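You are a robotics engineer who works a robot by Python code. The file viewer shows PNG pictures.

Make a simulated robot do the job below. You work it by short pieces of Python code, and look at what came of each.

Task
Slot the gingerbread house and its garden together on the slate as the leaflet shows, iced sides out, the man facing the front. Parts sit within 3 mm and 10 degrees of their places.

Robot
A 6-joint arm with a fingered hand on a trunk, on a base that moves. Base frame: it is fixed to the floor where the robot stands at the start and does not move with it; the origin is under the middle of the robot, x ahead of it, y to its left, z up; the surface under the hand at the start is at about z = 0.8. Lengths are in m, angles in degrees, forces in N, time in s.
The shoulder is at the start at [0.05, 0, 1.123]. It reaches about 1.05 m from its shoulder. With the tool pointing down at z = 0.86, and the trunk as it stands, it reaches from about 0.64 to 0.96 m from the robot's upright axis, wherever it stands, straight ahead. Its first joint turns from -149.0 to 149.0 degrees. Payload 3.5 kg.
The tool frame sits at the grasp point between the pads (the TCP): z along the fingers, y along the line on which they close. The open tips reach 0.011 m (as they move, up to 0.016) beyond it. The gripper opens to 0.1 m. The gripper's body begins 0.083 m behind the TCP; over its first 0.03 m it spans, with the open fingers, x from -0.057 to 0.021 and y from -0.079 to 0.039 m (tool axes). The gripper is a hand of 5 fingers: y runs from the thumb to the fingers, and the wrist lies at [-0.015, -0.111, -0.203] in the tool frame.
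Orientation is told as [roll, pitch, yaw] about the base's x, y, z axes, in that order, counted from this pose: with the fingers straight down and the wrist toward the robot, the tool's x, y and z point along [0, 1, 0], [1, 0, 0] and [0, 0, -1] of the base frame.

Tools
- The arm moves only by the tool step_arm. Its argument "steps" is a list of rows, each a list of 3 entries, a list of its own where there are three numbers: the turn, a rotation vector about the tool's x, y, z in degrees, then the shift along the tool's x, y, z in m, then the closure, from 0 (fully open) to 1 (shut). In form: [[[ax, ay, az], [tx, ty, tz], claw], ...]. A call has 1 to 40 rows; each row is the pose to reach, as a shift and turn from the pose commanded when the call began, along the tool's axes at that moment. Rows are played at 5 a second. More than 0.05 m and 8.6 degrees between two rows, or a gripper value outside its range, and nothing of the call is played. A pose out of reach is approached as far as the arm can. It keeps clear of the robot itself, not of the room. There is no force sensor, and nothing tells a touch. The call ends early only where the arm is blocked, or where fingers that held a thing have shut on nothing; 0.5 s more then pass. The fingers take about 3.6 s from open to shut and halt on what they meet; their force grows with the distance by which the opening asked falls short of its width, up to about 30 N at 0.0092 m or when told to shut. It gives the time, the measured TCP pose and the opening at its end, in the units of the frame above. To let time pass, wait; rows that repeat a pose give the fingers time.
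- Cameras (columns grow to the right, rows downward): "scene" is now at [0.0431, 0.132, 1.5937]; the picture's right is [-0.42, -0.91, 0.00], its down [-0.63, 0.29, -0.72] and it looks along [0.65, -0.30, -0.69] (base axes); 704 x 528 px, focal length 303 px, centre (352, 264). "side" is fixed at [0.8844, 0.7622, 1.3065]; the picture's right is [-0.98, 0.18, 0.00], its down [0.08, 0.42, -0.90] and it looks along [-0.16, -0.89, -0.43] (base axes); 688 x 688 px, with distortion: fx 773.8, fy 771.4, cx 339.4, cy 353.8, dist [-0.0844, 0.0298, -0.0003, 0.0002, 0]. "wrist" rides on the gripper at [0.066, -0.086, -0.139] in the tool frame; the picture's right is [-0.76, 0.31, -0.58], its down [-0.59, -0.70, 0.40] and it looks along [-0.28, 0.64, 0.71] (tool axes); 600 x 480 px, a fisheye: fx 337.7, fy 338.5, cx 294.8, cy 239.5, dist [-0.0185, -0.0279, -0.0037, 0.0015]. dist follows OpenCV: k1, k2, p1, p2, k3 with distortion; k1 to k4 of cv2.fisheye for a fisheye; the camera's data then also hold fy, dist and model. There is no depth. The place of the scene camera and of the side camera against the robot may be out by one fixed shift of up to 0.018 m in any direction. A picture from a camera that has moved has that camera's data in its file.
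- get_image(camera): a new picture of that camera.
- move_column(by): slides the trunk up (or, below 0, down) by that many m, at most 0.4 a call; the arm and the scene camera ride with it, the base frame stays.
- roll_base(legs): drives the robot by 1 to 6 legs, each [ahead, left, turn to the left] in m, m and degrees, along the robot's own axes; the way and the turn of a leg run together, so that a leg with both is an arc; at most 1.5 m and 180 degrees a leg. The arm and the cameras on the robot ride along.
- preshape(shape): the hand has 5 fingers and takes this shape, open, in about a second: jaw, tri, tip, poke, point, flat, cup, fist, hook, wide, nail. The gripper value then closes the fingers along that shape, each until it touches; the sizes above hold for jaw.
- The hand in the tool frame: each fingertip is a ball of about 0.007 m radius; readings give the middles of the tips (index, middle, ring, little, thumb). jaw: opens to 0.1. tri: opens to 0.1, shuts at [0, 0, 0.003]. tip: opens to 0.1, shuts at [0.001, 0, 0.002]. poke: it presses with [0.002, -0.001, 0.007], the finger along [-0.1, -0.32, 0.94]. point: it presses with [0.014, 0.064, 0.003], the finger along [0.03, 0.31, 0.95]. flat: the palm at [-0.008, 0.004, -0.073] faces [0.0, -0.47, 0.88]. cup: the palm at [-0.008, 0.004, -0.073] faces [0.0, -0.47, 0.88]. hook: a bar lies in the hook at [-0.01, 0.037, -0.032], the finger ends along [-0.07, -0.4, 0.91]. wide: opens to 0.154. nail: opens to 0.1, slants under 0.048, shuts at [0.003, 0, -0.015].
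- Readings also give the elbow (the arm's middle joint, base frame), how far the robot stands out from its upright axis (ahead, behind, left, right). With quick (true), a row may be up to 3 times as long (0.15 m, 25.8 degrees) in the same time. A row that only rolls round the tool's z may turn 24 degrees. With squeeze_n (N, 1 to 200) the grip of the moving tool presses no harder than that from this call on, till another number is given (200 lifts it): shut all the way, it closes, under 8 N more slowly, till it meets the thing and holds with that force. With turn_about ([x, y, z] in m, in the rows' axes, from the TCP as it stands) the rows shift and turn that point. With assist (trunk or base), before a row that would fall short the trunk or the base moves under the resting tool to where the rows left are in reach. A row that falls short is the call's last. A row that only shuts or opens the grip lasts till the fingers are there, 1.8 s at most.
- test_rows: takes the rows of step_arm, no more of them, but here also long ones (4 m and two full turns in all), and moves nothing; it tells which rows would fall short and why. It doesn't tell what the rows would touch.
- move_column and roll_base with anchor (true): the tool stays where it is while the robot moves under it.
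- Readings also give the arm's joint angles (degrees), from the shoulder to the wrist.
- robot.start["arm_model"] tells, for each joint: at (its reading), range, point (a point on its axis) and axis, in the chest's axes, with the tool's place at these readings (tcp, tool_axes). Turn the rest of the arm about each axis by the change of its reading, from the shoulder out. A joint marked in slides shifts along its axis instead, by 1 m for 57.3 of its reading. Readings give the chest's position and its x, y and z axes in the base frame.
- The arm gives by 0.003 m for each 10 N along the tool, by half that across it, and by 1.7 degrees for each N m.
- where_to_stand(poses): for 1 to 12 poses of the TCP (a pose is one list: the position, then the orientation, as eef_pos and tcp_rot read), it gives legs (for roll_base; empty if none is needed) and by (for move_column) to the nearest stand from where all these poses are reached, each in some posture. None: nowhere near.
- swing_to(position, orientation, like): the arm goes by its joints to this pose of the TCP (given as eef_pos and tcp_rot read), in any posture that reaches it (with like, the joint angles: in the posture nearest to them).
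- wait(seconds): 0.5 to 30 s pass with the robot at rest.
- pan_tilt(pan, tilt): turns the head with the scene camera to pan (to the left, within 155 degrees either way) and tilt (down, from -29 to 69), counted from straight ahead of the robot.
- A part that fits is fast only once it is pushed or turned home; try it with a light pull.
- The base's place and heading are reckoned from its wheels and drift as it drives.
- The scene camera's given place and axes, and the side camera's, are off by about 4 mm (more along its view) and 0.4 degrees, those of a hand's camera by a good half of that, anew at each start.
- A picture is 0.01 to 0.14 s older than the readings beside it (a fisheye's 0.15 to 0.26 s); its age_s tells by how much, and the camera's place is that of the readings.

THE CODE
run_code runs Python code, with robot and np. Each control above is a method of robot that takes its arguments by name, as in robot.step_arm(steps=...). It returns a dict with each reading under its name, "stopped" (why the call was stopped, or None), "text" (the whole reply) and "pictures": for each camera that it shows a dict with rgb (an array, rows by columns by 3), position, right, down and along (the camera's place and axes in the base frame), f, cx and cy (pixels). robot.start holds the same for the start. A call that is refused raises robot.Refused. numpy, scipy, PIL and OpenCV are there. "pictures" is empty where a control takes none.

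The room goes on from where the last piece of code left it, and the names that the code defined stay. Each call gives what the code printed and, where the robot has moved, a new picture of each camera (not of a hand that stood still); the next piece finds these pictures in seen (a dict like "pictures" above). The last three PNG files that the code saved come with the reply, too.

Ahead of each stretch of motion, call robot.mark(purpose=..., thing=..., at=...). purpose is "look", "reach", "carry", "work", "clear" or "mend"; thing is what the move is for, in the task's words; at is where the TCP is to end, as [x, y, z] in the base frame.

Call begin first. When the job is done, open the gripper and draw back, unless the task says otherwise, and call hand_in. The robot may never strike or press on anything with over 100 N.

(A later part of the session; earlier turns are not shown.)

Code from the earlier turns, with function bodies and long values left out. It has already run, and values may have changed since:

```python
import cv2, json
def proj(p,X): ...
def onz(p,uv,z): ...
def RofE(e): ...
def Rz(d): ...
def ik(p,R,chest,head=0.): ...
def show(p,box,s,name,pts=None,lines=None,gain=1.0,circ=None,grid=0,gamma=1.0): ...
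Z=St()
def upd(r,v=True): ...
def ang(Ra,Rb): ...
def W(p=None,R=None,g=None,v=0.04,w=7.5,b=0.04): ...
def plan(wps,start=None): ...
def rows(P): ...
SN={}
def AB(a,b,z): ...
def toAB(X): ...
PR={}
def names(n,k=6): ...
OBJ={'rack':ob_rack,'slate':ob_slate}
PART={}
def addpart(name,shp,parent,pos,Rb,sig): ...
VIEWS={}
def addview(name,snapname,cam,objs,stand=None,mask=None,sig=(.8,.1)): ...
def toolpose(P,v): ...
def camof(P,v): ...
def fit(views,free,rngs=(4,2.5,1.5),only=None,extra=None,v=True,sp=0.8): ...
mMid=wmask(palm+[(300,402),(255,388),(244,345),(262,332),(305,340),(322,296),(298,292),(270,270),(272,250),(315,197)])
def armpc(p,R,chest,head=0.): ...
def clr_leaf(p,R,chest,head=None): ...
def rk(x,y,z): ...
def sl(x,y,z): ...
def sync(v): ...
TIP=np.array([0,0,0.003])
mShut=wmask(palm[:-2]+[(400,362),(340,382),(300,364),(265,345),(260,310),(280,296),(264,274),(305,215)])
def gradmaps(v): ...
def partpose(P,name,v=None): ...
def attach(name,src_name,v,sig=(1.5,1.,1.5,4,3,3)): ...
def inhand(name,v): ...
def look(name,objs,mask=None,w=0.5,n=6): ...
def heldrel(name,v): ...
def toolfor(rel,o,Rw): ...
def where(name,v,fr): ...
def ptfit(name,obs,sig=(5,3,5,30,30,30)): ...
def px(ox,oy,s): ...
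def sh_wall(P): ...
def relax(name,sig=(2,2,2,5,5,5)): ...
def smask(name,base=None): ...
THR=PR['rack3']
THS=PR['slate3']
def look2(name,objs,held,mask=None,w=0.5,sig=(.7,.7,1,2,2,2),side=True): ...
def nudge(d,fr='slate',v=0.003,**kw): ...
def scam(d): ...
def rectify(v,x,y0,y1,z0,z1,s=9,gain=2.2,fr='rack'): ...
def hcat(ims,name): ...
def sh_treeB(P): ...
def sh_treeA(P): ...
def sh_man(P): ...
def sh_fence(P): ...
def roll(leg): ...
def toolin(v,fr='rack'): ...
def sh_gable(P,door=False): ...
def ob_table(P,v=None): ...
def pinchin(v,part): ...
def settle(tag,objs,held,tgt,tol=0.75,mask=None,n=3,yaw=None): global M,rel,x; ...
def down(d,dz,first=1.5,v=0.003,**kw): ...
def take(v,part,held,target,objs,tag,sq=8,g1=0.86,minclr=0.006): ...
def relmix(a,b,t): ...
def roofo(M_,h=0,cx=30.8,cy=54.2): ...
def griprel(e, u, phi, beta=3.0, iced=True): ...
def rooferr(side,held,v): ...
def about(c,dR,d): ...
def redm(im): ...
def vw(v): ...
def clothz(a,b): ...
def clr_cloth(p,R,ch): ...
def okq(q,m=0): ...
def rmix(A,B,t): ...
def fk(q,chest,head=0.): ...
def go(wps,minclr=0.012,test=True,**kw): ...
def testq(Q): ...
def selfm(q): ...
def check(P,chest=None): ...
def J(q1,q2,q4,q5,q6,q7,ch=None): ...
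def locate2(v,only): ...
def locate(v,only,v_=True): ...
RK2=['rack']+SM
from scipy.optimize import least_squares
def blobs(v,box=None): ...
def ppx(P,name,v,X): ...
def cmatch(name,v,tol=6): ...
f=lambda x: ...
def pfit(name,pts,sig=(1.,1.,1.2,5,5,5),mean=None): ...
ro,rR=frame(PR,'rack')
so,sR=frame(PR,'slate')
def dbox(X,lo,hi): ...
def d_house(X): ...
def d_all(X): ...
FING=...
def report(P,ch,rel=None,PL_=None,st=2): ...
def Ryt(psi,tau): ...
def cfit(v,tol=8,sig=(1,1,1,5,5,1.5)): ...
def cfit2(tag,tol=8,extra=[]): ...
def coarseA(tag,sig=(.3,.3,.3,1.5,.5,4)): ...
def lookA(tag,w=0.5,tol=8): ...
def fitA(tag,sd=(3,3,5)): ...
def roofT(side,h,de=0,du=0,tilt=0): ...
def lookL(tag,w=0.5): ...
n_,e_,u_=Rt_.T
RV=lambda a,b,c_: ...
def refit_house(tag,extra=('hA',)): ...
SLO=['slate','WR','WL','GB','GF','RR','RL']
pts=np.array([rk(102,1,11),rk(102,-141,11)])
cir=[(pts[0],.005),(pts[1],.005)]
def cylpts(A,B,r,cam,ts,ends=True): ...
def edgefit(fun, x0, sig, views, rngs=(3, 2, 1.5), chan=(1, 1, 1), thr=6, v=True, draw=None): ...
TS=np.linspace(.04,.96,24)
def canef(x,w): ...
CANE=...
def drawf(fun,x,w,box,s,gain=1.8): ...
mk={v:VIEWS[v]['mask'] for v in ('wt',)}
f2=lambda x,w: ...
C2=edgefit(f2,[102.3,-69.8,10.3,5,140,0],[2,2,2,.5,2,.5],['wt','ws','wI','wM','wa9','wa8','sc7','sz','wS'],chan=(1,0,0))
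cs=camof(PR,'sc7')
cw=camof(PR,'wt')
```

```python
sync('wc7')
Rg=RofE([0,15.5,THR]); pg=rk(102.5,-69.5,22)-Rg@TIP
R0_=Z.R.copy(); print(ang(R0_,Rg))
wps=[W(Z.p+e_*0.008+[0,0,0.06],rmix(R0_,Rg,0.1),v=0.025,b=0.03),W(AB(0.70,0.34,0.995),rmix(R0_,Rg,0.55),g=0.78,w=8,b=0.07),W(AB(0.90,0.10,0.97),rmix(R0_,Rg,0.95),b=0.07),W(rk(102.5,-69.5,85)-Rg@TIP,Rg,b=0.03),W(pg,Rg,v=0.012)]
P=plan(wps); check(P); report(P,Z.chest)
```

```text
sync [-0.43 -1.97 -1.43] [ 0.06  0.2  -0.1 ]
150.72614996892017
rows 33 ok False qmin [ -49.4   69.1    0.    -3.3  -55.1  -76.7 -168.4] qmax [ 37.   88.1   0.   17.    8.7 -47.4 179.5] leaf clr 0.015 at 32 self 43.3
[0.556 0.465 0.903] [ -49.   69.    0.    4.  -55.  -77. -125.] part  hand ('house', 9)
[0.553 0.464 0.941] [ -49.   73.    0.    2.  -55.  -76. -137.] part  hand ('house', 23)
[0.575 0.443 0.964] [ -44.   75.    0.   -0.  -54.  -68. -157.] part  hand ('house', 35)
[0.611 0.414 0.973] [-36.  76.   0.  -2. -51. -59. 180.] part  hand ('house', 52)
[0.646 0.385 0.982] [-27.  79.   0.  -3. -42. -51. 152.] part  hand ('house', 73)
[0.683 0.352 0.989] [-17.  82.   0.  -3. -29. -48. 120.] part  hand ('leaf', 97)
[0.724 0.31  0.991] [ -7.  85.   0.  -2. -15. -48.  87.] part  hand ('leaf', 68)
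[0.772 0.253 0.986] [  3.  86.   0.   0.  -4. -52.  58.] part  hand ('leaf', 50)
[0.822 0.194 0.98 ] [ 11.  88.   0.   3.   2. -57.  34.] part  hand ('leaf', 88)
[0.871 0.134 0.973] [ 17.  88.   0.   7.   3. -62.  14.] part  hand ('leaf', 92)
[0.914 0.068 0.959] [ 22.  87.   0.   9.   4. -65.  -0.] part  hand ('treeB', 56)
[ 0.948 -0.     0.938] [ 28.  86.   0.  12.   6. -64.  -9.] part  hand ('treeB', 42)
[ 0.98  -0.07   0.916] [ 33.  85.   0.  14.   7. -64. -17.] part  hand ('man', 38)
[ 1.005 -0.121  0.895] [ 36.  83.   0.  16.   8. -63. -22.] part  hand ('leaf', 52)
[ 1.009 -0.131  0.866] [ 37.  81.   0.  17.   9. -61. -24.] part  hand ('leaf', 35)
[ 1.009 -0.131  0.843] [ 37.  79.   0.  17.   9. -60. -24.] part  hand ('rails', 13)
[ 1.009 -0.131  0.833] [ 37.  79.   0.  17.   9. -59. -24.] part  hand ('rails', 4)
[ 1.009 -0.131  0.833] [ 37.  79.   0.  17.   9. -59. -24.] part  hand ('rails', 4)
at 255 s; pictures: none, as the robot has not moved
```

```python
def jway(A,B,ts,lift=0,**kw):
    qa,qb=ik(*A,Z.chest,Z.head),ik(*B,Z.chest,Z.head); out=[]
    for t in ts:
        q=qa*(1-t)+qb*t+np.array(lift)*np.sin(np.pi*t); out.append(W(*fk(q,Z.chest,Z.head),**kw))
    return out
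A_=(Z.p+e_*0.004+[0,0,0.055],Z.R); B_=(rk(102.5,-69.5,85)-Rg@TIP,Rg)
wps=[W(*A_,v=0.025,b=0.025)]+jway(A_,B_,(0.2,0.4,0.6,0.8),[0,8,0,0,15,0,0],g=0.78,w=10,b=0.1)+[W(*B_,w=10,b=0.03),W(pg,Rg,v=0.012)]
P=plan(wps); check(P); report(P,Z.chest)
```

```text
rows 33 ok True qmin [ -49.4   69.2    0.     3.3  -54.9  -79.9 -126.4] qmax [ 37.   87.    0.   17.    8.7 -58.9 -23.5] leaf clr 0.015 at 32 self 15.8
[0.557 0.465 0.903] [ -49.   69.    0.    4.  -55.  -77. -124.] part  hand ('house', 9)
[0.556 0.464 0.942] [ -49.   73.    0.    3.  -54.  -80. -126.] part  hand ('house', 24)
[0.6   0.447 0.948] [ -43.   77.    0.    4.  -46.  -79. -118.] part  hand ('house', 17)
[0.647 0.428 0.945] [ -35.   80.    0.    5.  -37.  -78. -110.] part  hand ('house', -6)
[0.695 0.405 0.944] [ -28.   82.    0.    6.  -28.  -76. -101.] part  hand ('house', 0)
[0.744 0.378 0.947] [-20.  84.   0.   8. -20. -75. -92.] part  hand ('house', 15)
[0.794 0.34  0.949] [-12.  86.   0.   9. -13. -73. -83.] part  hand ('house', 46)
[0.845 0.292 0.951] [ -4.  87.   0.  10.  -7. -71. -73.] part  hand ('cloth', 67)
[0.893 0.23  0.949] [  4.  87.   0.  11.  -2. -70. -63.] part  hand ('cloth', 76)
[0.933 0.162 0.944] [ 12.  87.   0.  12.   1. -68. -54.] part  hand ('leaf', 81)
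[0.964 0.09  0.935] [ 19.  86.   0.  13.   4. -67. -46.] part  hand ('lolly', 40)
[0.985 0.014 0.923] [ 25.  85.   0.  14.   6. -65. -38.] part  hand ('treeB', 47)
[ 0.998 -0.062  0.909] [ 32.  84.   0.  15.   7. -64. -30.] part  hand ('man', 47)
[ 1.007 -0.12   0.894] [ 36.  83.   0.  16.   8. -63. -24.] part  hand ('leaf', 52)
[ 1.009 -0.131  0.866] [ 37.  81.   0.  17.   9. -61. -24.] part  hand ('leaf', 35)
[ 1.009 -0.131  0.843] [ 37.  79.   0.  17.   9. -60. -24.] part  hand ('rails', 13)
[ 1.009 -0.131  0.833] [ 37.  79.   0.  17.   9. -59. -24.] part  hand ('rails', 4)
[ 1.009 -0.131  0.833] [ 37.  79.   0.  17.   9. -59. -24.] part  hand ('rails', 4)
at 255 s; pictures: none, as the robot has not moved
```

```python
A_=(Z.p+e_*0.004+[0,0,0.085],Z.R)
vs_=jway(A_,B_,(0.2,0.4,0.6,0.8),[0,8,0,0,15,0,0],g=0.78,w=10,b=0.1)
for w_,z in zip(vs_,(0.99,0.99,0.975,0.945)): w_['p'][2]=z
wps=[W(*A_,v=0.03,b=0.035)]+vs_+[W(*B_,w=10,b=0.03),W(pg,Rg,v=0.012)]
P=plan(wps); check(P); report(P[:14],Z.chest)
hm=min(d_all(np.r_[p+FING@R.T,armpc(p,R,Z.chest,Z.head)])[1] for p,R,g in P[3:-6]); assert hm>20,hm
robot.mark(purpose='reach',thing='candy-cane ridge',at=(rk(102.5,-69.5,10.3)-Rg@TIP).tolist())
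go(wps,quick=True)
look('d1',RK2,mask=mMid); toolin('wd1')
C3=edgefit(f2,C2,[1,.5,.3,.05,.1,.5],['wd1'],chan=(1,0,0))
hcat([drawf(f2,C3,'wd1',(150,200,450,420),3.5,2.2),show(SN['d1']['side'],(160,170,330,340),4.5,None,gain=1.8)],'o1.png')
```

```text
rows 33 ok True qmin [ -49.5   69.3    0.     3.   -54.9  -81.9 -127.7] qmax [ 37.   89.3   0.   17.    8.7 -58.9 -23.5] leaf clr 0.015 at 32 self 13.5
[0.557 0.465 0.904] [ -49.   69.    0.    4.  -55.  -77. -124.] part  hand ('house', 9)
[0.555 0.465 0.951] [ -50.   74.    0.    3.  -54.  -80. -128.] part  hand ('house', 33)
[0.589 0.452 0.985] [ -44.   80.    0.    3.  -47.  -82. -123.] part  hand ('house', 31)
[0.638 0.433 0.988] [ -37.   83.    0.    5.  -38.  -81. -115.] part  hand ('house', 36)
[0.687 0.41  0.99 ] [ -29.   86.    0.    6.  -29.  -80. -105.] part  hand ('house', 44)
[0.737 0.383 0.99 ] [-21.  88.   0.   7. -21. -78. -96.] part  hand ('house', 53)
[0.788 0.346 0.987] [-13.  89.   0.   8. -14. -76. -86.] part  hand ('house', 66)
[0.813 0.323 0.985] [ -9.  89.   0.   9. -11. -75. -81.] part  hand ('house', 80)
rows 33 ok True qmin [ -49.5   69.3    0.     3.   -54.9  -81.9 -127.7] qmax [ 37.   89.3   0.   17.    8.7 -58.9 -23.5] leaf clr 0.015 at 32 self 13.5
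t 262.2 stopped None pos [0.8603, -0.5459, 0.8286] [0.1, 15.7, -16.8] gap 0.0227 q [37.2, 78.5, 0.0, 17.1, 8.7, -58.8, -23.9] chest [0.1495, -0.082, 1.2106] err mm [ 0.8 -0.7 -4.9] deg [ 0.15  0.16 -0.19]
gap 0.0227 [[0.0087, 0.0176, 0.0043], [-0.0087, 0.0175, 0.0035], [-0.0005, -0.0196, 0.0019]]
coarse 0.72 -> 0.73 [-0.4  0.1 -0.4]
wd1 rack 322/328 0.16
vd1_0=-1.22(0.18)  vd1_1=0.53(0.50)  vd1_2=-0.24(0.25)  vd1_3=0.00(0.12)  vd1_4=0.07(0.12)  vd1_5=-0.04(0.04)
tip mid in rack [101.8 -70.2  16.7] E [ 0.1 15.8 -0.1] tips [[118.4, -61.5, 10.7], [118.5, -78.9, 11.4], [97.6, -93.1, 64.0], [100.8, -103.3, 71.0], [83.3, -70.7, 23.1]]
edgefit [102.02 -70.52  10.     5.05 139.58   0.2 ] sd [0.14 0.15 0.3  0.06 0.1  0.29] [('wd1', 33)] med px 0.27
at 263 s; pictures: scene, wrist, side, o1.png
```

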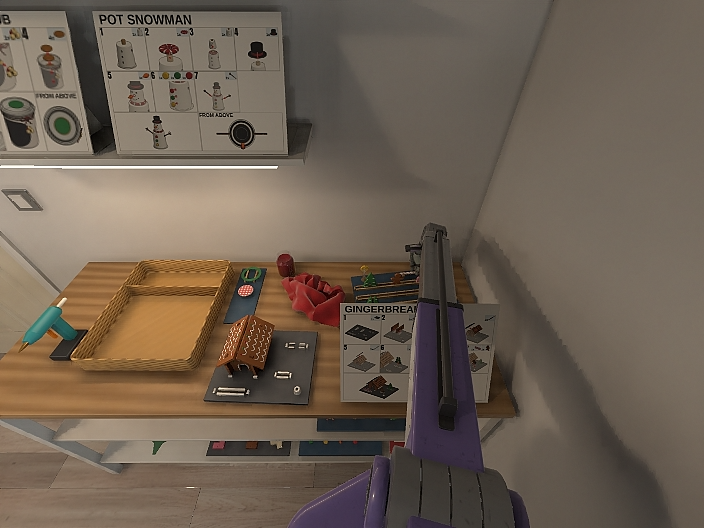

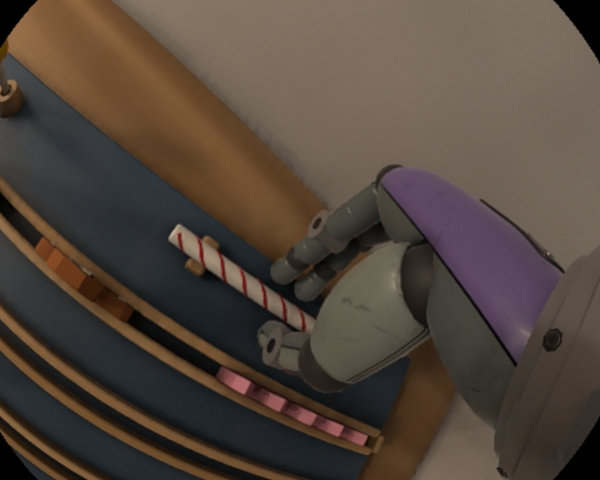

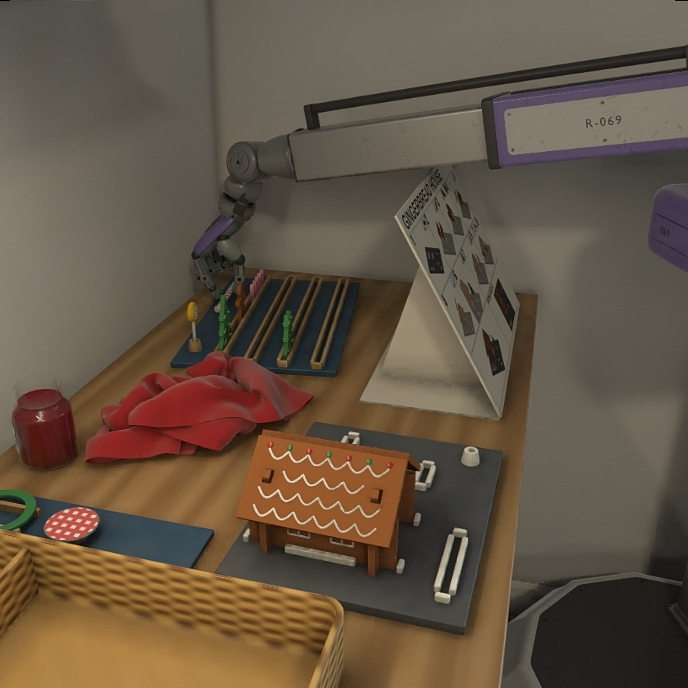

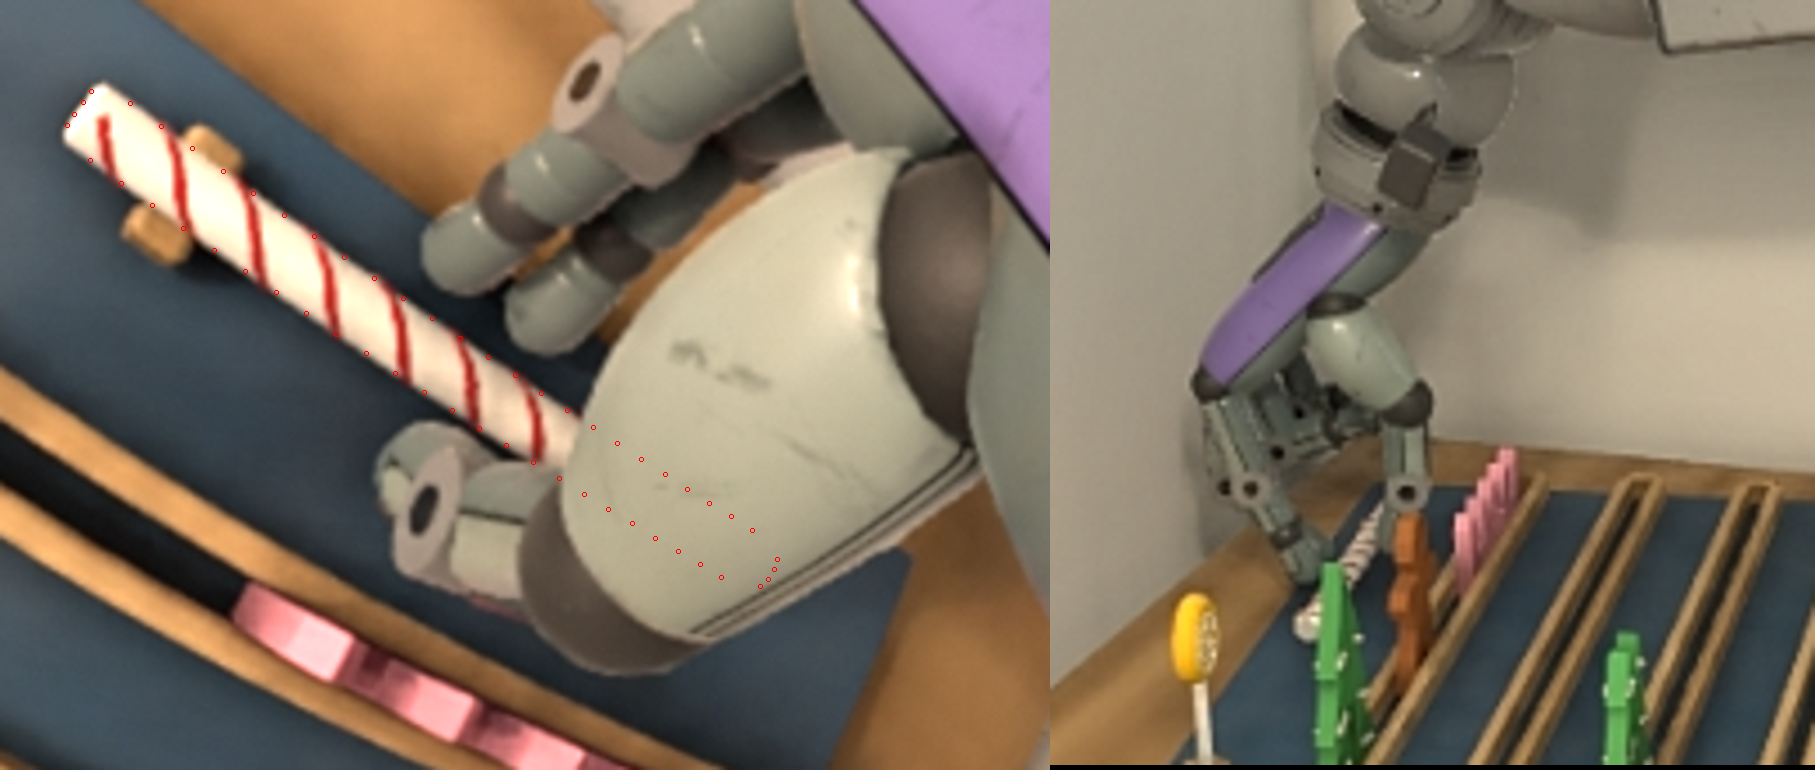

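```python
sync('wd1')
pg=rk(102.3,-70,10.4)-Z.R@(TIP+[0,-0.0007,0])
go([W(pg,g=0.87,v=0.002)],minclr=0.006)
look('d2',RK2,mask=mMid,w=0.5); toolin('wd2')
```

```text
sync [-0.85 -0.5  -5.3 ] [ 0.15  0.29 -0.07]
rows 6 ok True qmin [ 36.8  77.9   0.   17.1   8.6 -58.7 -23.8] qmax [ 36.9  78.3   0.   17.2   8.6 -58.3 -23.8] leaf clr 0.009 at 5 self 61.3
t 264.5 stopped None pos [0.8611, -0.548, 0.8246] [0.1, 15.7, -16.7] gap 0.0116 q [37.2, 78.2, 0.0, 17.2, 8.8, -58.4, -23.9] chest [0.149, -0.0818, 1.2107] err mm [ 1.3 -2.1  2.9] deg [-0.   -0.12 -0.01]
gap 0.0116 [[0.0096, 0.0133, 0.0043], [-0.0083, 0.0119, 0.0047], [0.0, -0.0159, 0.0029]]
coarse 0.63 -> 0.73 [-0.5  1.3 -0.9]
wd2 rack 311/313 0.15
vd2_0=-1.53(0.17)  vd2_1=1.72(0.50)  vd2_2=-1.03(0.25)  vd2_3=0.03(0.11)  vd2_4=0.05(0.12)  vd2_5=-0.08(0.04)
tip mid in rack [102.6 -69.   12.5] E [-0.  15.7 -0.1] tips [[115.1, -59.4, 7.7], [113.6, -77.3, 7.7], [98.1, -91.4, 59.0], [100.6, -102.1, 67.2], [87.3, -69.0, 16.9]]
at 265 s; pictures: scene, wrist, side
```

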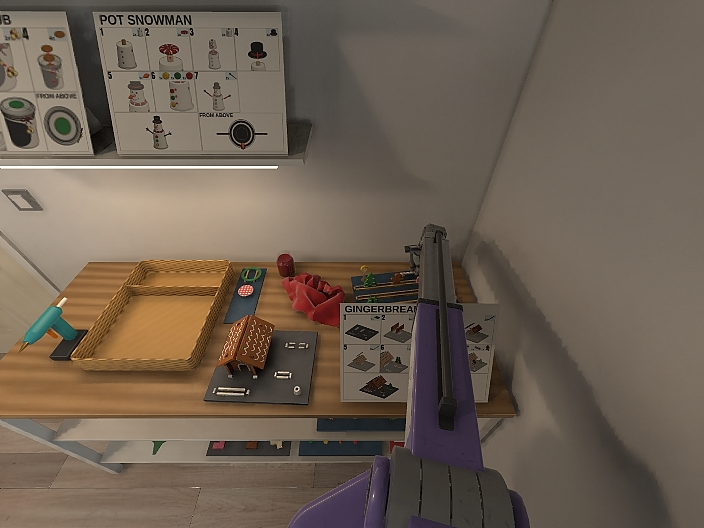

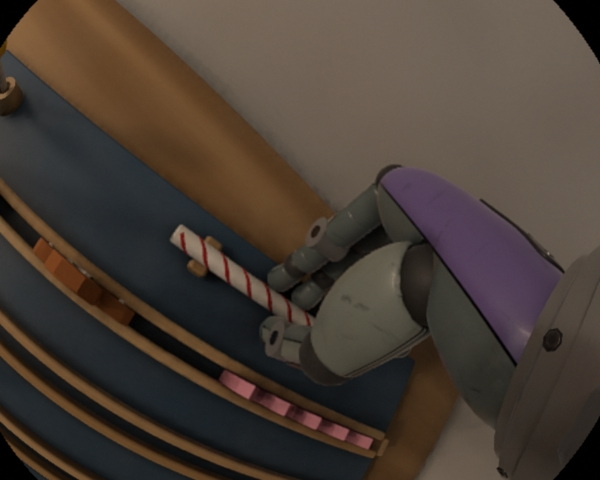

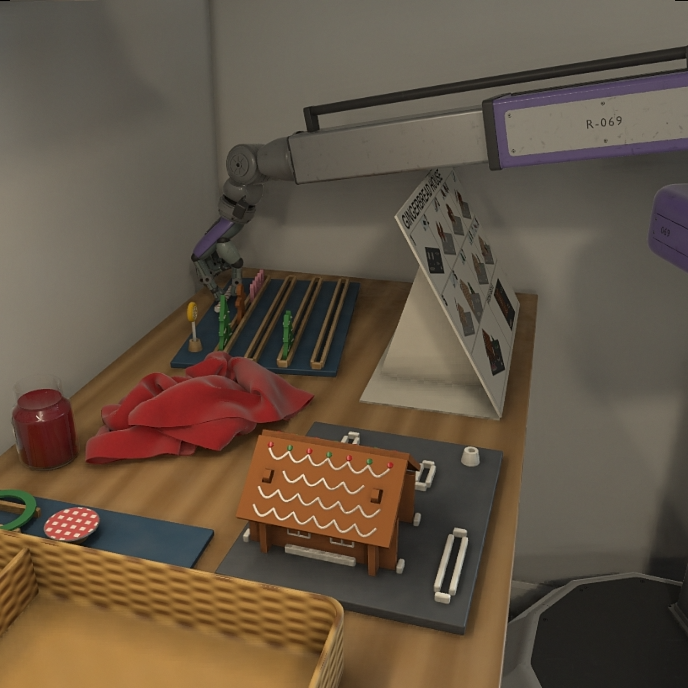

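```python
def shift(a,b,cam,box):
    A,B=[cv2.cvtColor(np.asarray(SN[t][cam]['rgb'],np.float32)[box[1]:box[3],box[0]:box[2]],cv2.COLOR_RGB2GRAY) for t in (a,b)]
    M_=np.eye(2,3,dtype=np.float32); cc,M_=cv2.findTransformECC(A,B,M_,cv2.MOTION_TRANSLATION,(3,50,1e-6),None,1); return np.round(M_[:,2],2),round(cc,3)
print('leaflet',shift('c7','d2','side',(390,195,470,300)),'rack',shift('c7','d2','side',(270,300,360,375)),'leaflet since start',shift('0','d2','side',(390,230,470,300)))
show(SN['d2']['side'],(180,240,270,330),11,'o1.png',gain=2.0)
```

```text
leaflet (array([0.03, 0.01], dtype=float32), 0.962) rack (array([0.  , 0.05], dtype=float32), 0.997) leaflet since start (array([-0.06, -0.07], dtype=float32), 0.858)
at 265 s; pictures: o1.png
```

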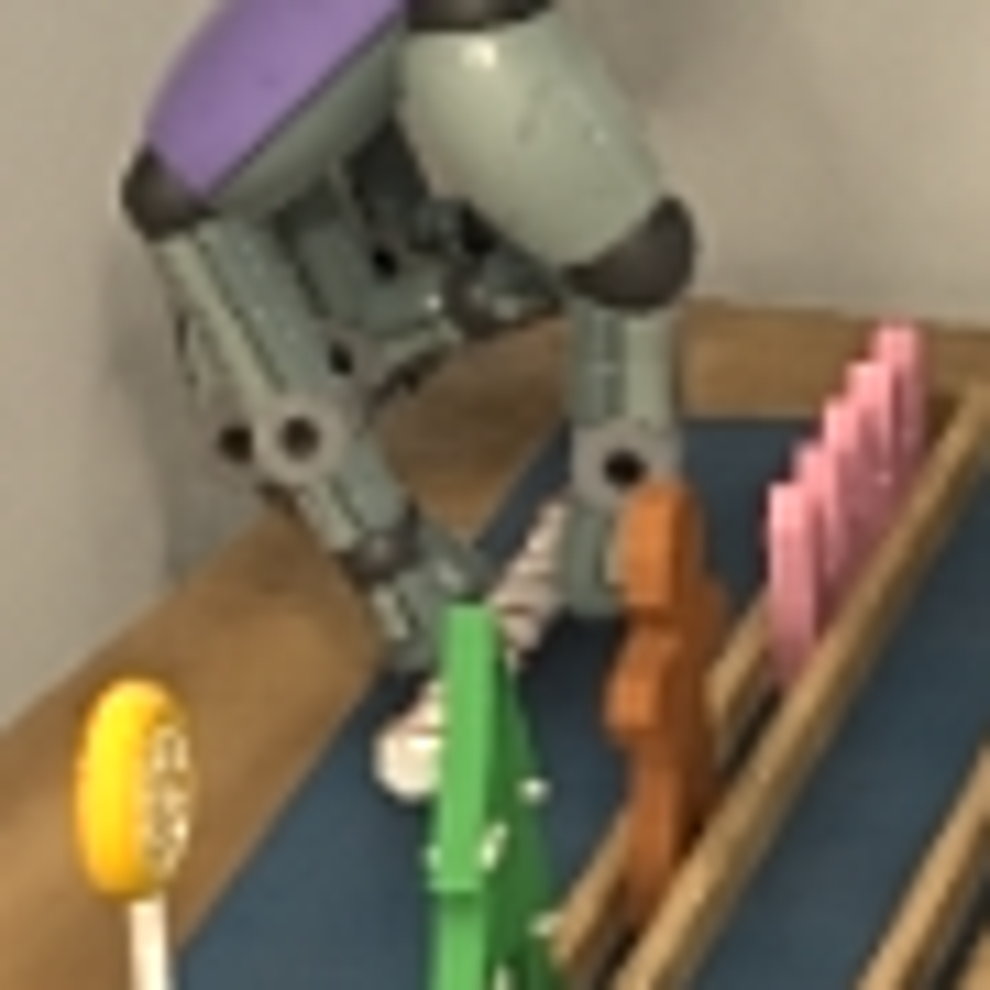

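```python
P=[(Z.p+[0,0,-0.0012],Z.R,0.87),(Z.p+[0,0,-0.0012],Z.R,1.0),(Z.p+[0,0,-0.0012],Z.R,1.0)]
r=robot.step_arm(steps=rows(P),squeeze_n=6); Z.p,Z.R,Z.g=P[-1]; upd(r)
look('d3',RK2,mask=mShut,w=0); toolin('wd3')
C3=edgefit(f2,C3,[1,.5,.3,.05,.1,1.5],['wd3'],chan=(1,0,0))
p,R=toolpose(PR,'wd3'); print('rod centre in tool',R.T@(ro+rR@[C3[0]+C3[5]/2,C3[1],C3[2]]-p))
hcat([drawf(f2,C3,'wd3',(150,200,450,420),3.5,2.2),show(SN['d3']['side'],(180,240,270,330),8,None,gain=1.8)],'o1.png')
```

```text
t 266.8 stopped None pos [0.8608, -0.5472, 0.8248] [-0.1, 15.6, -16.6] gap 0.0049 q [37.2, 78.2, 0.0, 17.2, 8.7, -58.3, -24.0] chest [0.1488, -0.0813, 1.2096] err mm [ 1.  -1.3  4.3] deg [-0.22 -0.16  0.14]
gap 0.0049 [[0.0091, 0.0108, 0.0026], [-0.0094, 0.0098, 0.004], [0.0002, -0.0104, 0.0029]]
coarse 0.68 -> 0.74 [-0.6  0.3 -1.2]
wd3 rack 324/326 0.15
vd3_0=-1.28(0.17)  vd3_1=1.36(0.50)  vd3_2=-0.95(0.25)  vd3_3=0.01(0.11)  vd3_4=0.05(0.11)  vd3_5=-0.06(0.04)
tip mid in rack [102.7 -69.4  12.2] E [-0.1 15.7 -0. ] tips [[113.2, -60.3, 9.6], [111.8, -78.8, 8.6], [99.0, -92.1, 67.6], [101.6, -100.7, 76.7], [92.7, -69.2, 15.1]]
edgefit [102.17 -70.45  10.     5.05 139.58  -0.33] sd [0.16 0.13 0.3  0.04 0.1  0.54] [('wd3', 24)] med px 0.14
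rod centre in tool [-1.0218 -0.0569  5.2903]
at 267 s; pictures: scene, wrist, side, o1.png
```

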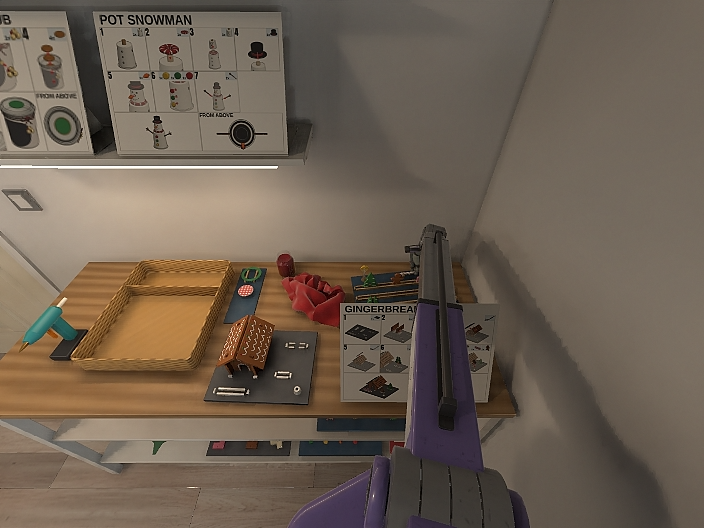

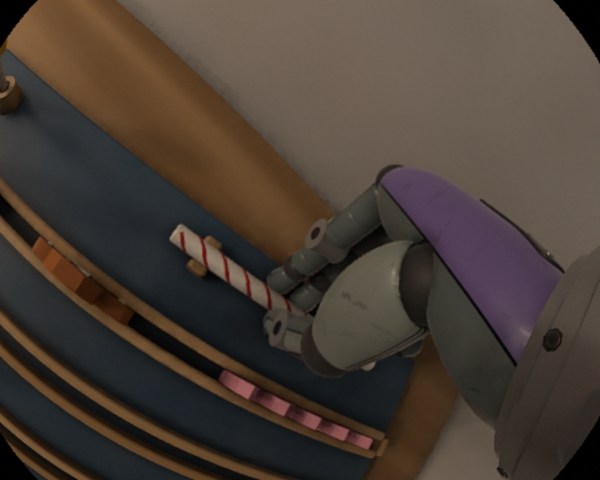

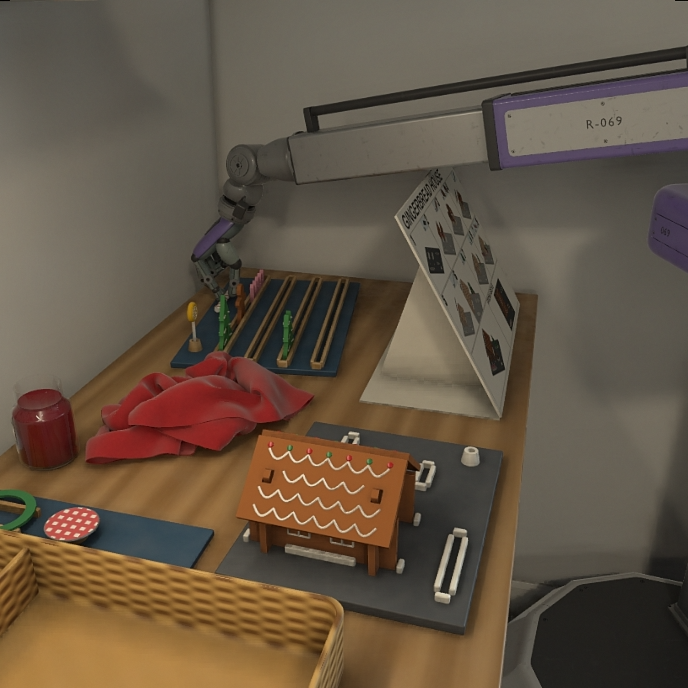

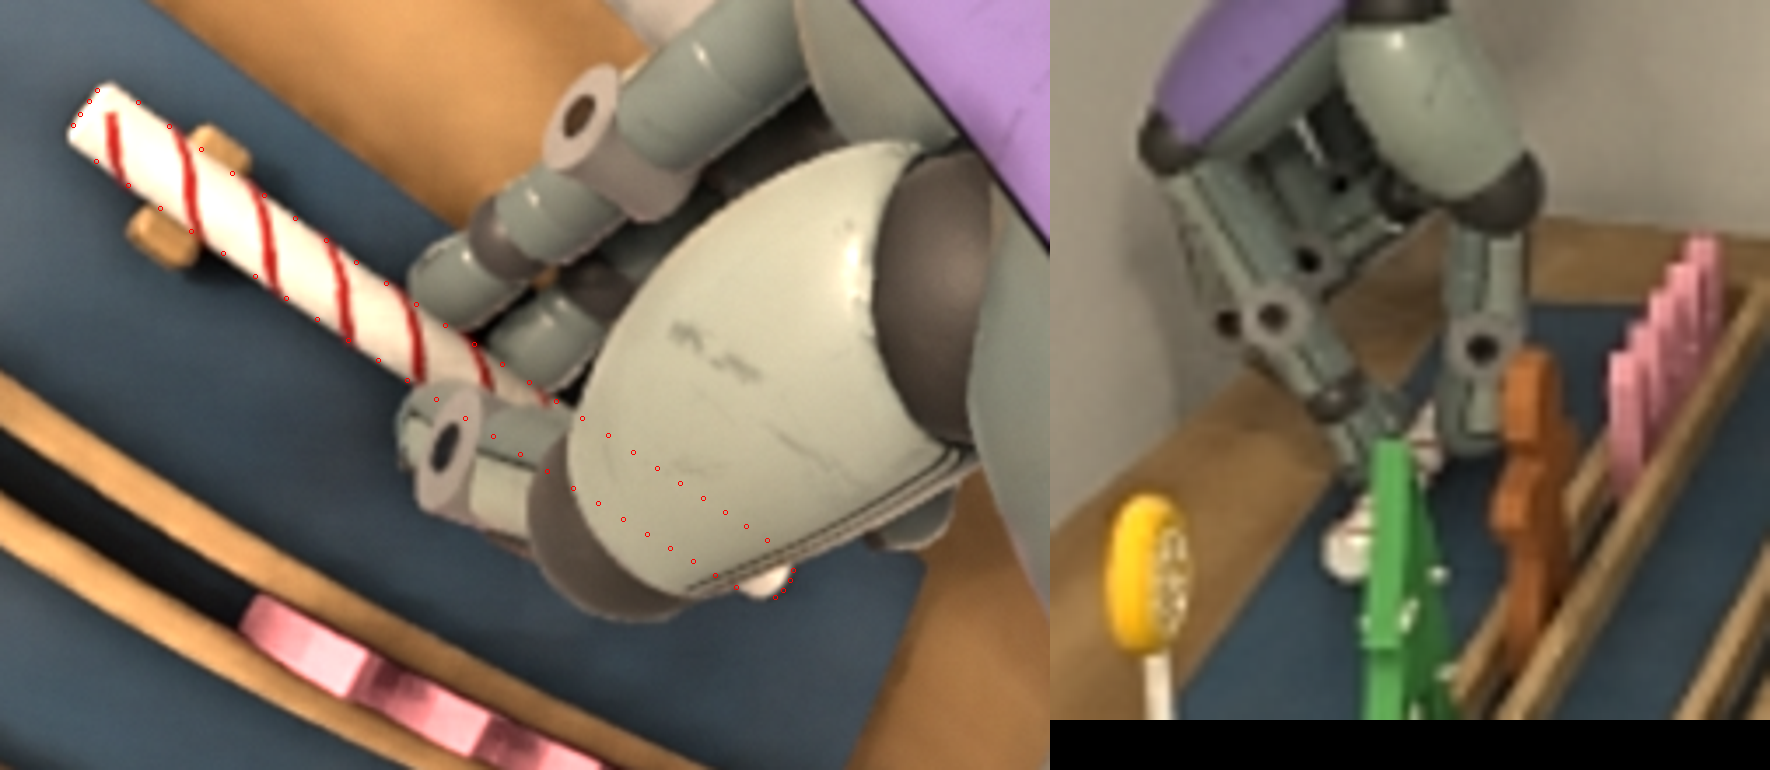

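```python
sync('wd3')
def seat(x,r=5.0,v='wc7'):
    A=[];b=[]
    for k in ('RR','RL'):
        o,Rw_=partpose(PR,k,v); o=sR.T@(o-so); M_=sR.T@Rw_; A.append(M_[1:,2]); b.append(M_[:,2]@o+84.1+r-M_[0,2]*x)
    return np.r_[x,np.linalg.solve(A,b)]
print(seat(-40),seat(30),seat(100))
rodt=np.array([-1.0,0,5.3])/1000
Rt=RofE([0,0,THS+90-0.5]); S_=seat(30.3); pt=sl(*S_)-Rt@rodt
wps=[W(Z.p+[0,0,0.02],v=0.008,b=0.008),W(Z.p+[-0.01,0.01,0.12],v=0.03,b=0.04),W(AB(0.88,0.15,0.99),RofE([0,10,10]),b=0.08),W(pt+[0,0,0.07],Rt,b=0.03),W(pt+[0,0,0.016],Rt,v=0.01)]
P=plan(wps); check(P); ROD=np.array([[e,0,0.005] for e in np.linspace(-.07,.07,15)]); report(P,Z.chest,(rodt,np.eye(3)),ROD)
```

```text
sync [-0.12  0.65  3.18] [-0.19 -0.1   0.06]
[-40.      54.7123 105.6539] [ 30.      54.0986 105.4465] [100.      53.4849 105.2391]
rows 30 ok True qmin [-11.6  78.2   0.    4.    8.  -66.8 -61.6] qmax [ 36.8  89.7   0.   17.1  32.2 -58.4 -22.7] leaf clr 0.01 at 0 self 29.2
[ 1.01  -0.131  0.825] [ 37.  78.   0.  17.   9. -58. -24.] part ('rails', 0) hand ('rails', 0)
[ 1.01  -0.131  0.838] [ 37.  79.   0.  17.   8. -59. -24.] part ('rails', 9) hand ('rails', 8)
[ 1.005 -0.129  0.878] [ 37.  82.   0.  16.   8. -62. -23.] part ('man', 37) hand ('leaf', 42)
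[ 0.993 -0.116  0.936] [ 36.  86.   0.  15.   8. -66. -23.] part ('man', 59) hand ('man', 77)
[ 0.964 -0.048  0.957] [ 32.  88.   0.  13.  10. -67. -25.] part ('treeB', 53) hand ('man', 73)
[0.933 0.024 0.969] [ 27.  88.   0.  11.  11. -67. -27.] part ('treeB', 64) hand ('treeB', 64)
[0.902 0.097 0.981] [ 21.  89.   0.   9.  12. -66. -29.] part ('treeB', 76) hand ('treeB', 81)
[0.864 0.167 0.989] [ 15.  90.   0.   7.  15. -66. -33.] part ('treeB', 89) hand ('leaf', 105)
[0.817 0.231 0.99 ] [ 10.  90.   0.   6.  19. -66. -39.] part ('cloth', 118) hand ('leaf', 104)
[0.768 0.295 0.991] [  4.  89.   0.   5.  23. -66. -45.] part ('cloth', 113) hand ('leaf', 101)
[0.719 0.358 0.991] [ -2.  89.   0.   4.  26. -66. -51.] part ('house', 86) hand ('house', 97)
[0.674 0.416 0.991] [ -8.  89.   0.   4.  29. -66. -56.] part ('house', 65) hand ('house', 65)
[0.652 0.445 0.976] [-11.  87.   0.   4.  31. -65. -59.] part ('house', 50) hand ('house', 49)
[0.651 0.446 0.955] [-12.  85.   0.   4.  32. -63. -61.] part ('house', 29) hand ('house', 28)
[0.651 0.446 0.939] [-12.  83.   0.   4.  32. -62. -61.] part ('house', 13) hand ('house', 13)
[0.651 0.446 0.937] [-12.  83.   0.   4.  32. -62. -62.] part ('house', 11) hand ('house', 11)
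at 267 s; pictures: none, as the robot has not moved
```

```python
robot.mark(purpose='carry',thing='candy-cane ridge',at=pt.tolist())
go([W(Z.p+[0,0,0.016],v=0.005)],minclr=0.006)
look('d4',RK2,mask=mShut,w=0)
def rodf(x,w):
    p,R=toolpose(PR,'w'+VIEWS[w]['snap']); a=np.array([1,np.tan(np.radians(x[3])),np.tan(np.radians(x[4]))]); a/=np.linalg.norm(a)
    return cylpts(p+R@(x[:3]+a*69.9),p+R@(x[:3]-a*69.9),5.03,camof(PR,w),TS)
mR=np.array(mShut).copy(); cv2.circle(mR,(372,367),7,1 if mR.max()==1 else 255,-1) if mR.dtype==np.uint8 else None
for v in ('wd3','wd4'):
    VIEWS[v]['mask']=mR; RD=edgefit(rodf,[-1,0,5.3,0,0],[.3,.3,1.5,3,3],[v],chan=(1,0,0),rngs=(5,3,2,1.5))
hcat([drawf(rodf,RD,v,(150,200,420,400),3.2,2.2) for v in ('wd3','wd4')],'o1.png')
```

```text
rows 6 ok True qmin [ 36.8  78.2   0.   17.    8.4 -59.4 -23.8] qmax [ 36.8  79.2   0.   17.1   8.5 -58.3 -23.6] leaf clr 0.01 at 0 self 60.6
t 268.3 stopped None pos [0.8618, -0.5463, 0.8385] [0.2, 15.7, -16.8] gap 0.0072 q [37.2, 79.2, 0.0, 17.0, 8.7, -59.4, -23.8] chest [0.1494, -0.0821, 1.2096] err mm [ 2.1 -1.1 -1.1] deg [ 0.28 -0.05 -0.2 ]
gap 0.0072 [[0.0081, 0.0111, 0.0031], [-0.0094, 0.0098, 0.004], [0.0007, -0.0096, 0.0019]]
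coarse 0.67 -> 0.73 [ 0.1 -0.2 -1.9]
wd4 rack 348/351 0.15
vd4_0=-0.68(0.18)  vd4_1=0.01(0.50)  vd4_2=-1.98(0.27)  vd4_3=-0.05(0.12)  vd4_4=0.09(0.11)  vd4_5=0.02(0.04)
edgefit [-1.02  0.    5.53 -0.35 -0.98] sd [0.13 0.26 0.51 0.41 0.49] [('wd3', 27)] med px 0.17
edgefit [-1.08  0.05  5.34  5.73 -0.78] sd [0.12 0.27 0.49 0.42 0.47] [('wd4', 28)] med px 0.14
at 268 s; pictures: scene, wrist, side, o1.png
```

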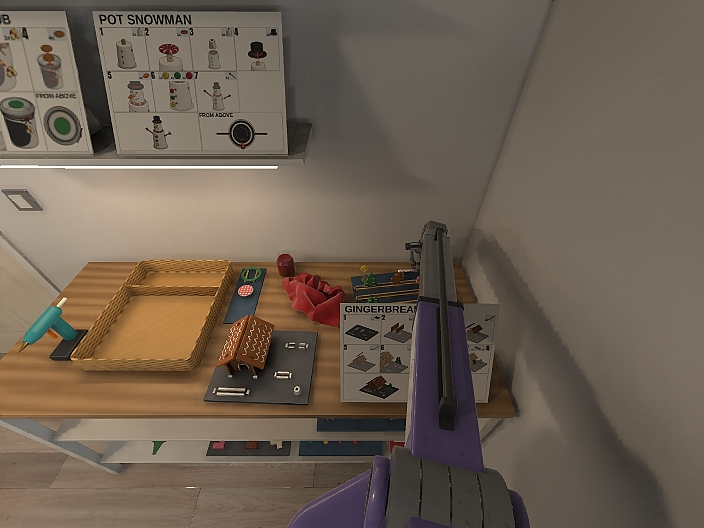

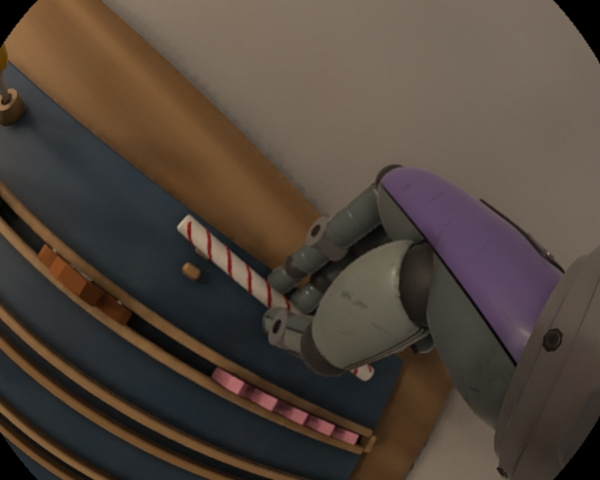

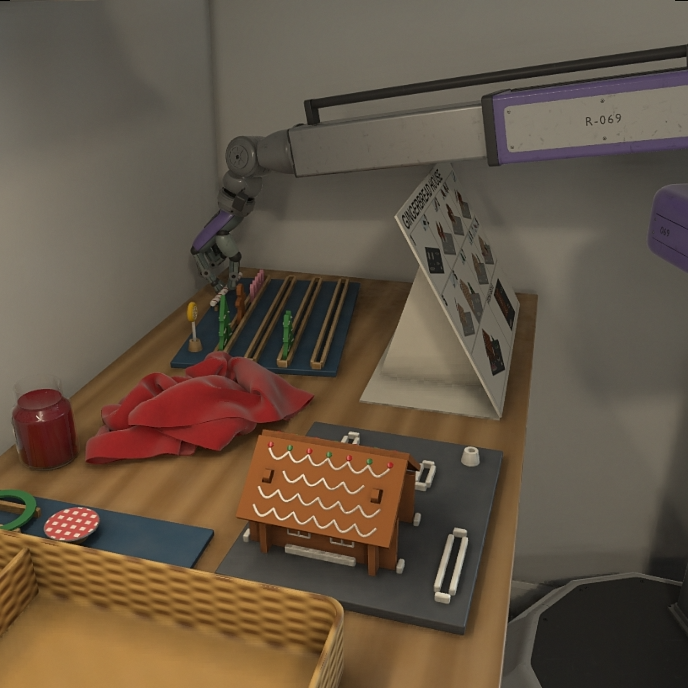

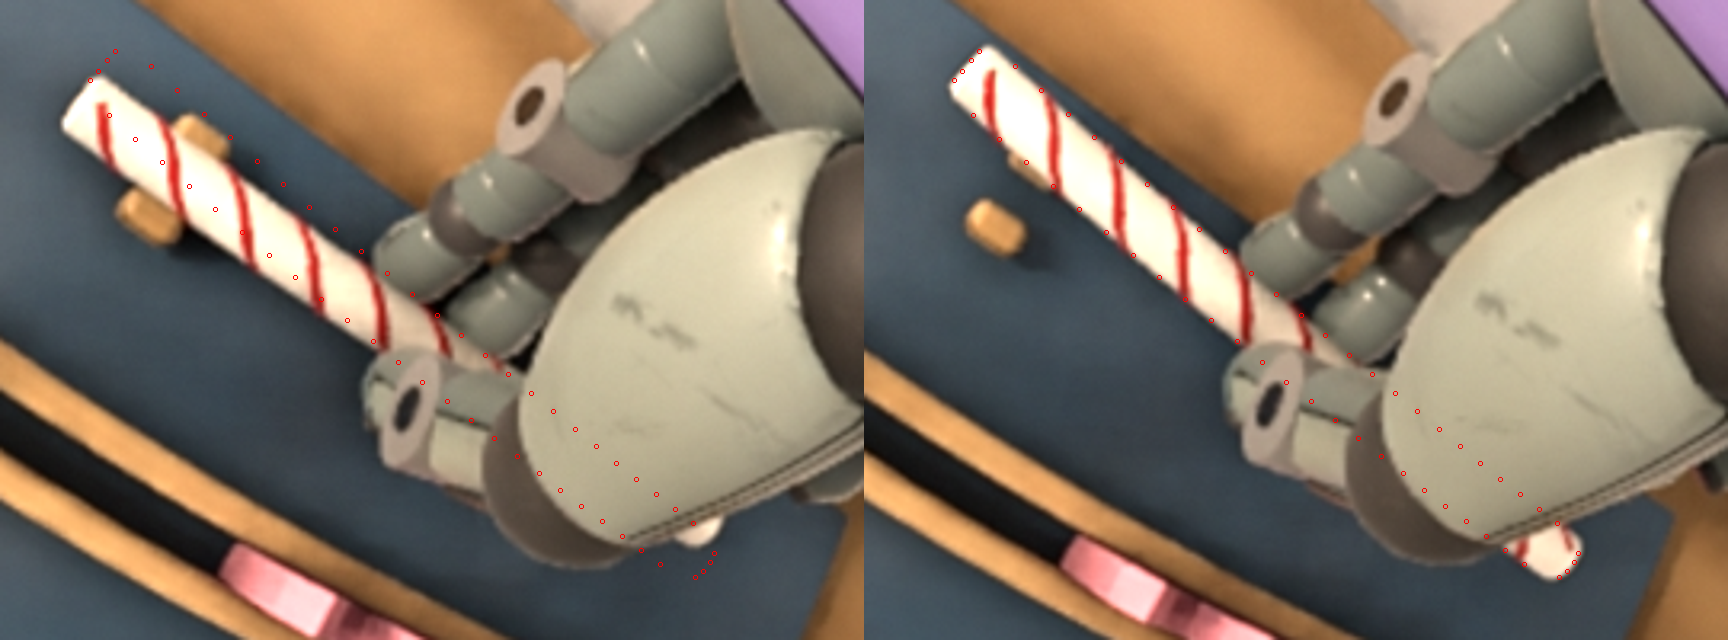

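```python
sync('wd4')
def rodrel(x):
    a=np.array([1,np.tan(np.radians(x[3])),np.tan(np.radians(x[4]))]); a/=np.linalg.norm(a); y=np.cross([0,0,1.],a); y/=np.linalg.norm(y); return x[:3]/1000,np.c_[a,y,np.cross(a,y)]
Rrod=RofE([0,0,THS+90-0.5])
pt,Rt=toolfor(rodrel(RD),sl(*S_),Rrod)
wps=[W(Z.p+[-0.01,0.01,0.105],v=0.03,b=0.04),W(AB(0.88,0.15,0.99),RofE([0,10,12]),b=0.08),W(pt+[0,0,0.07],Rt,b=0.03),W(pt+[0,0,0.017],Rt,v=0.01)]
go(wps)
def lookR(tag,w=0.5):
    global RD
    look(tag,SLO,mask=mShut,w=w); addview('s'+tag,tag,'side',SLO,None,smask(tag)); fit(['w'+tag],names('v'+tag+'_'),rngs=(1.5,1.2)); VIEWS['w'+tag]['mask']=mR
    RD=edgefit(rodf,RD,[.5,.5,1.,4,3],['w'+tag],chan=(0,0,1),rngs=(8,5,3,2))
    RD=edgefit(rodf,RD,[.5,.5,1.,3,3],['w'+tag,'s'+tag],chan=(0,0,1),rngs=(3,2,1.5))
    p,R=toolpose(PR,'w'+tag); o,M_=rodrel(RD)
    for sg in (1,0,-1): X=sR.T@(p+R@(o*1000+sg*70*M_[:,0])-so); print('rod',np.round(X,2),'to seat',np.round(X-seat(X[0]),2))
    toolin('w'+tag,'slate'); sync('w'+tag)
    hcat([drawf(rodf,RD,'w'+tag,(130,170,430,420),3,1.4),drawf(rodf,RD,'s'+tag,(240,380,440,500),5,1.4)],'o1.png')
lookR('d5')
```

```text
sync [ 0.68 -0.55 -3.88] [ 0.15  0.09 -0.07]
rows 28 ok True qmin [-11.3  79.4   0.    4.3   8.  -68.9 -67.4] qmax [ 36.8  89.7   0.   16.9  33.6 -59.7 -22.5] leaf clr 0.02 at 0 self 24.1
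t 274.9 stopped None pos [0.7799, 0.1282, 0.9427] [-0.7, -0.2, 68.2] gap 0.0092 q [-10.6, 83.4, 0.0, 4.7, 34.0, -65.2, -67.7] chest [0.1494, -0.081, 1.2101] err mm [ 1.8 -1.4  4.3] deg [ 0.28 -0.04 -0.16]
gap 0.0092 [[0.0081, 0.0111, 0.0031], [-0.0095, 0.0092, 0.0026], [-0.0004, -0.0119, 0.0031]]
coarse 0.80 -> 0.85 [-0.9  0.9  0.7]
wd5 slate 283/327 0.18
vd5_0=-1.84(0.34)  vd5_1=1.12(0.39)  vd5_2=-0.06(0.33)  vd5_3=0.04(0.11)  vd5_4=0.04(0.13)  vd5_5=-0.01(0.06)
wd5 slate 287/331 0.26|WL 2/2 0.39|GB 20/24 0.62|GF 54/58 0.42|RR 227/237 0.17|RL 91/108 0.44
edgefit [-1.45 -0.48  5.05  4.05 -0.63] sd [0.12 0.51 0.74 0.51 0.69] [('wd5', 27)] med px 0.16
edgefit [-1.54  0.5   6.3   4.72  0.72] sd [0.11 0.27 0.18 0.3  0.21] [('wd5', 26), ('sd5', 25)] med px 0.28
rod [-39.9   53.92 123.87] to seat [ 0.   -0.79 18.22]
rod [ 30.07  54.35 125.83] to seat [ 0.    0.25 20.39]
rod [100.04  54.78 127.79] to seat [ 0.    1.29 22.55]
tip mid in slate [ 28.5  53.7 129.1] E [-0.9 -0.2 95.1] tips [[19.5, 64.0, 128.9], [37.2, 63.7, 129.7], [52.2, 36.6, 186.9], [60.9, 39.3, 195.0], [30.0, 41.9, 129.0]]
sync [-0.73  0.07  4.33] [ 0.22 -0.24 -0.16]
at 275 s; pictures: scene, wrist, side, o1.png
```

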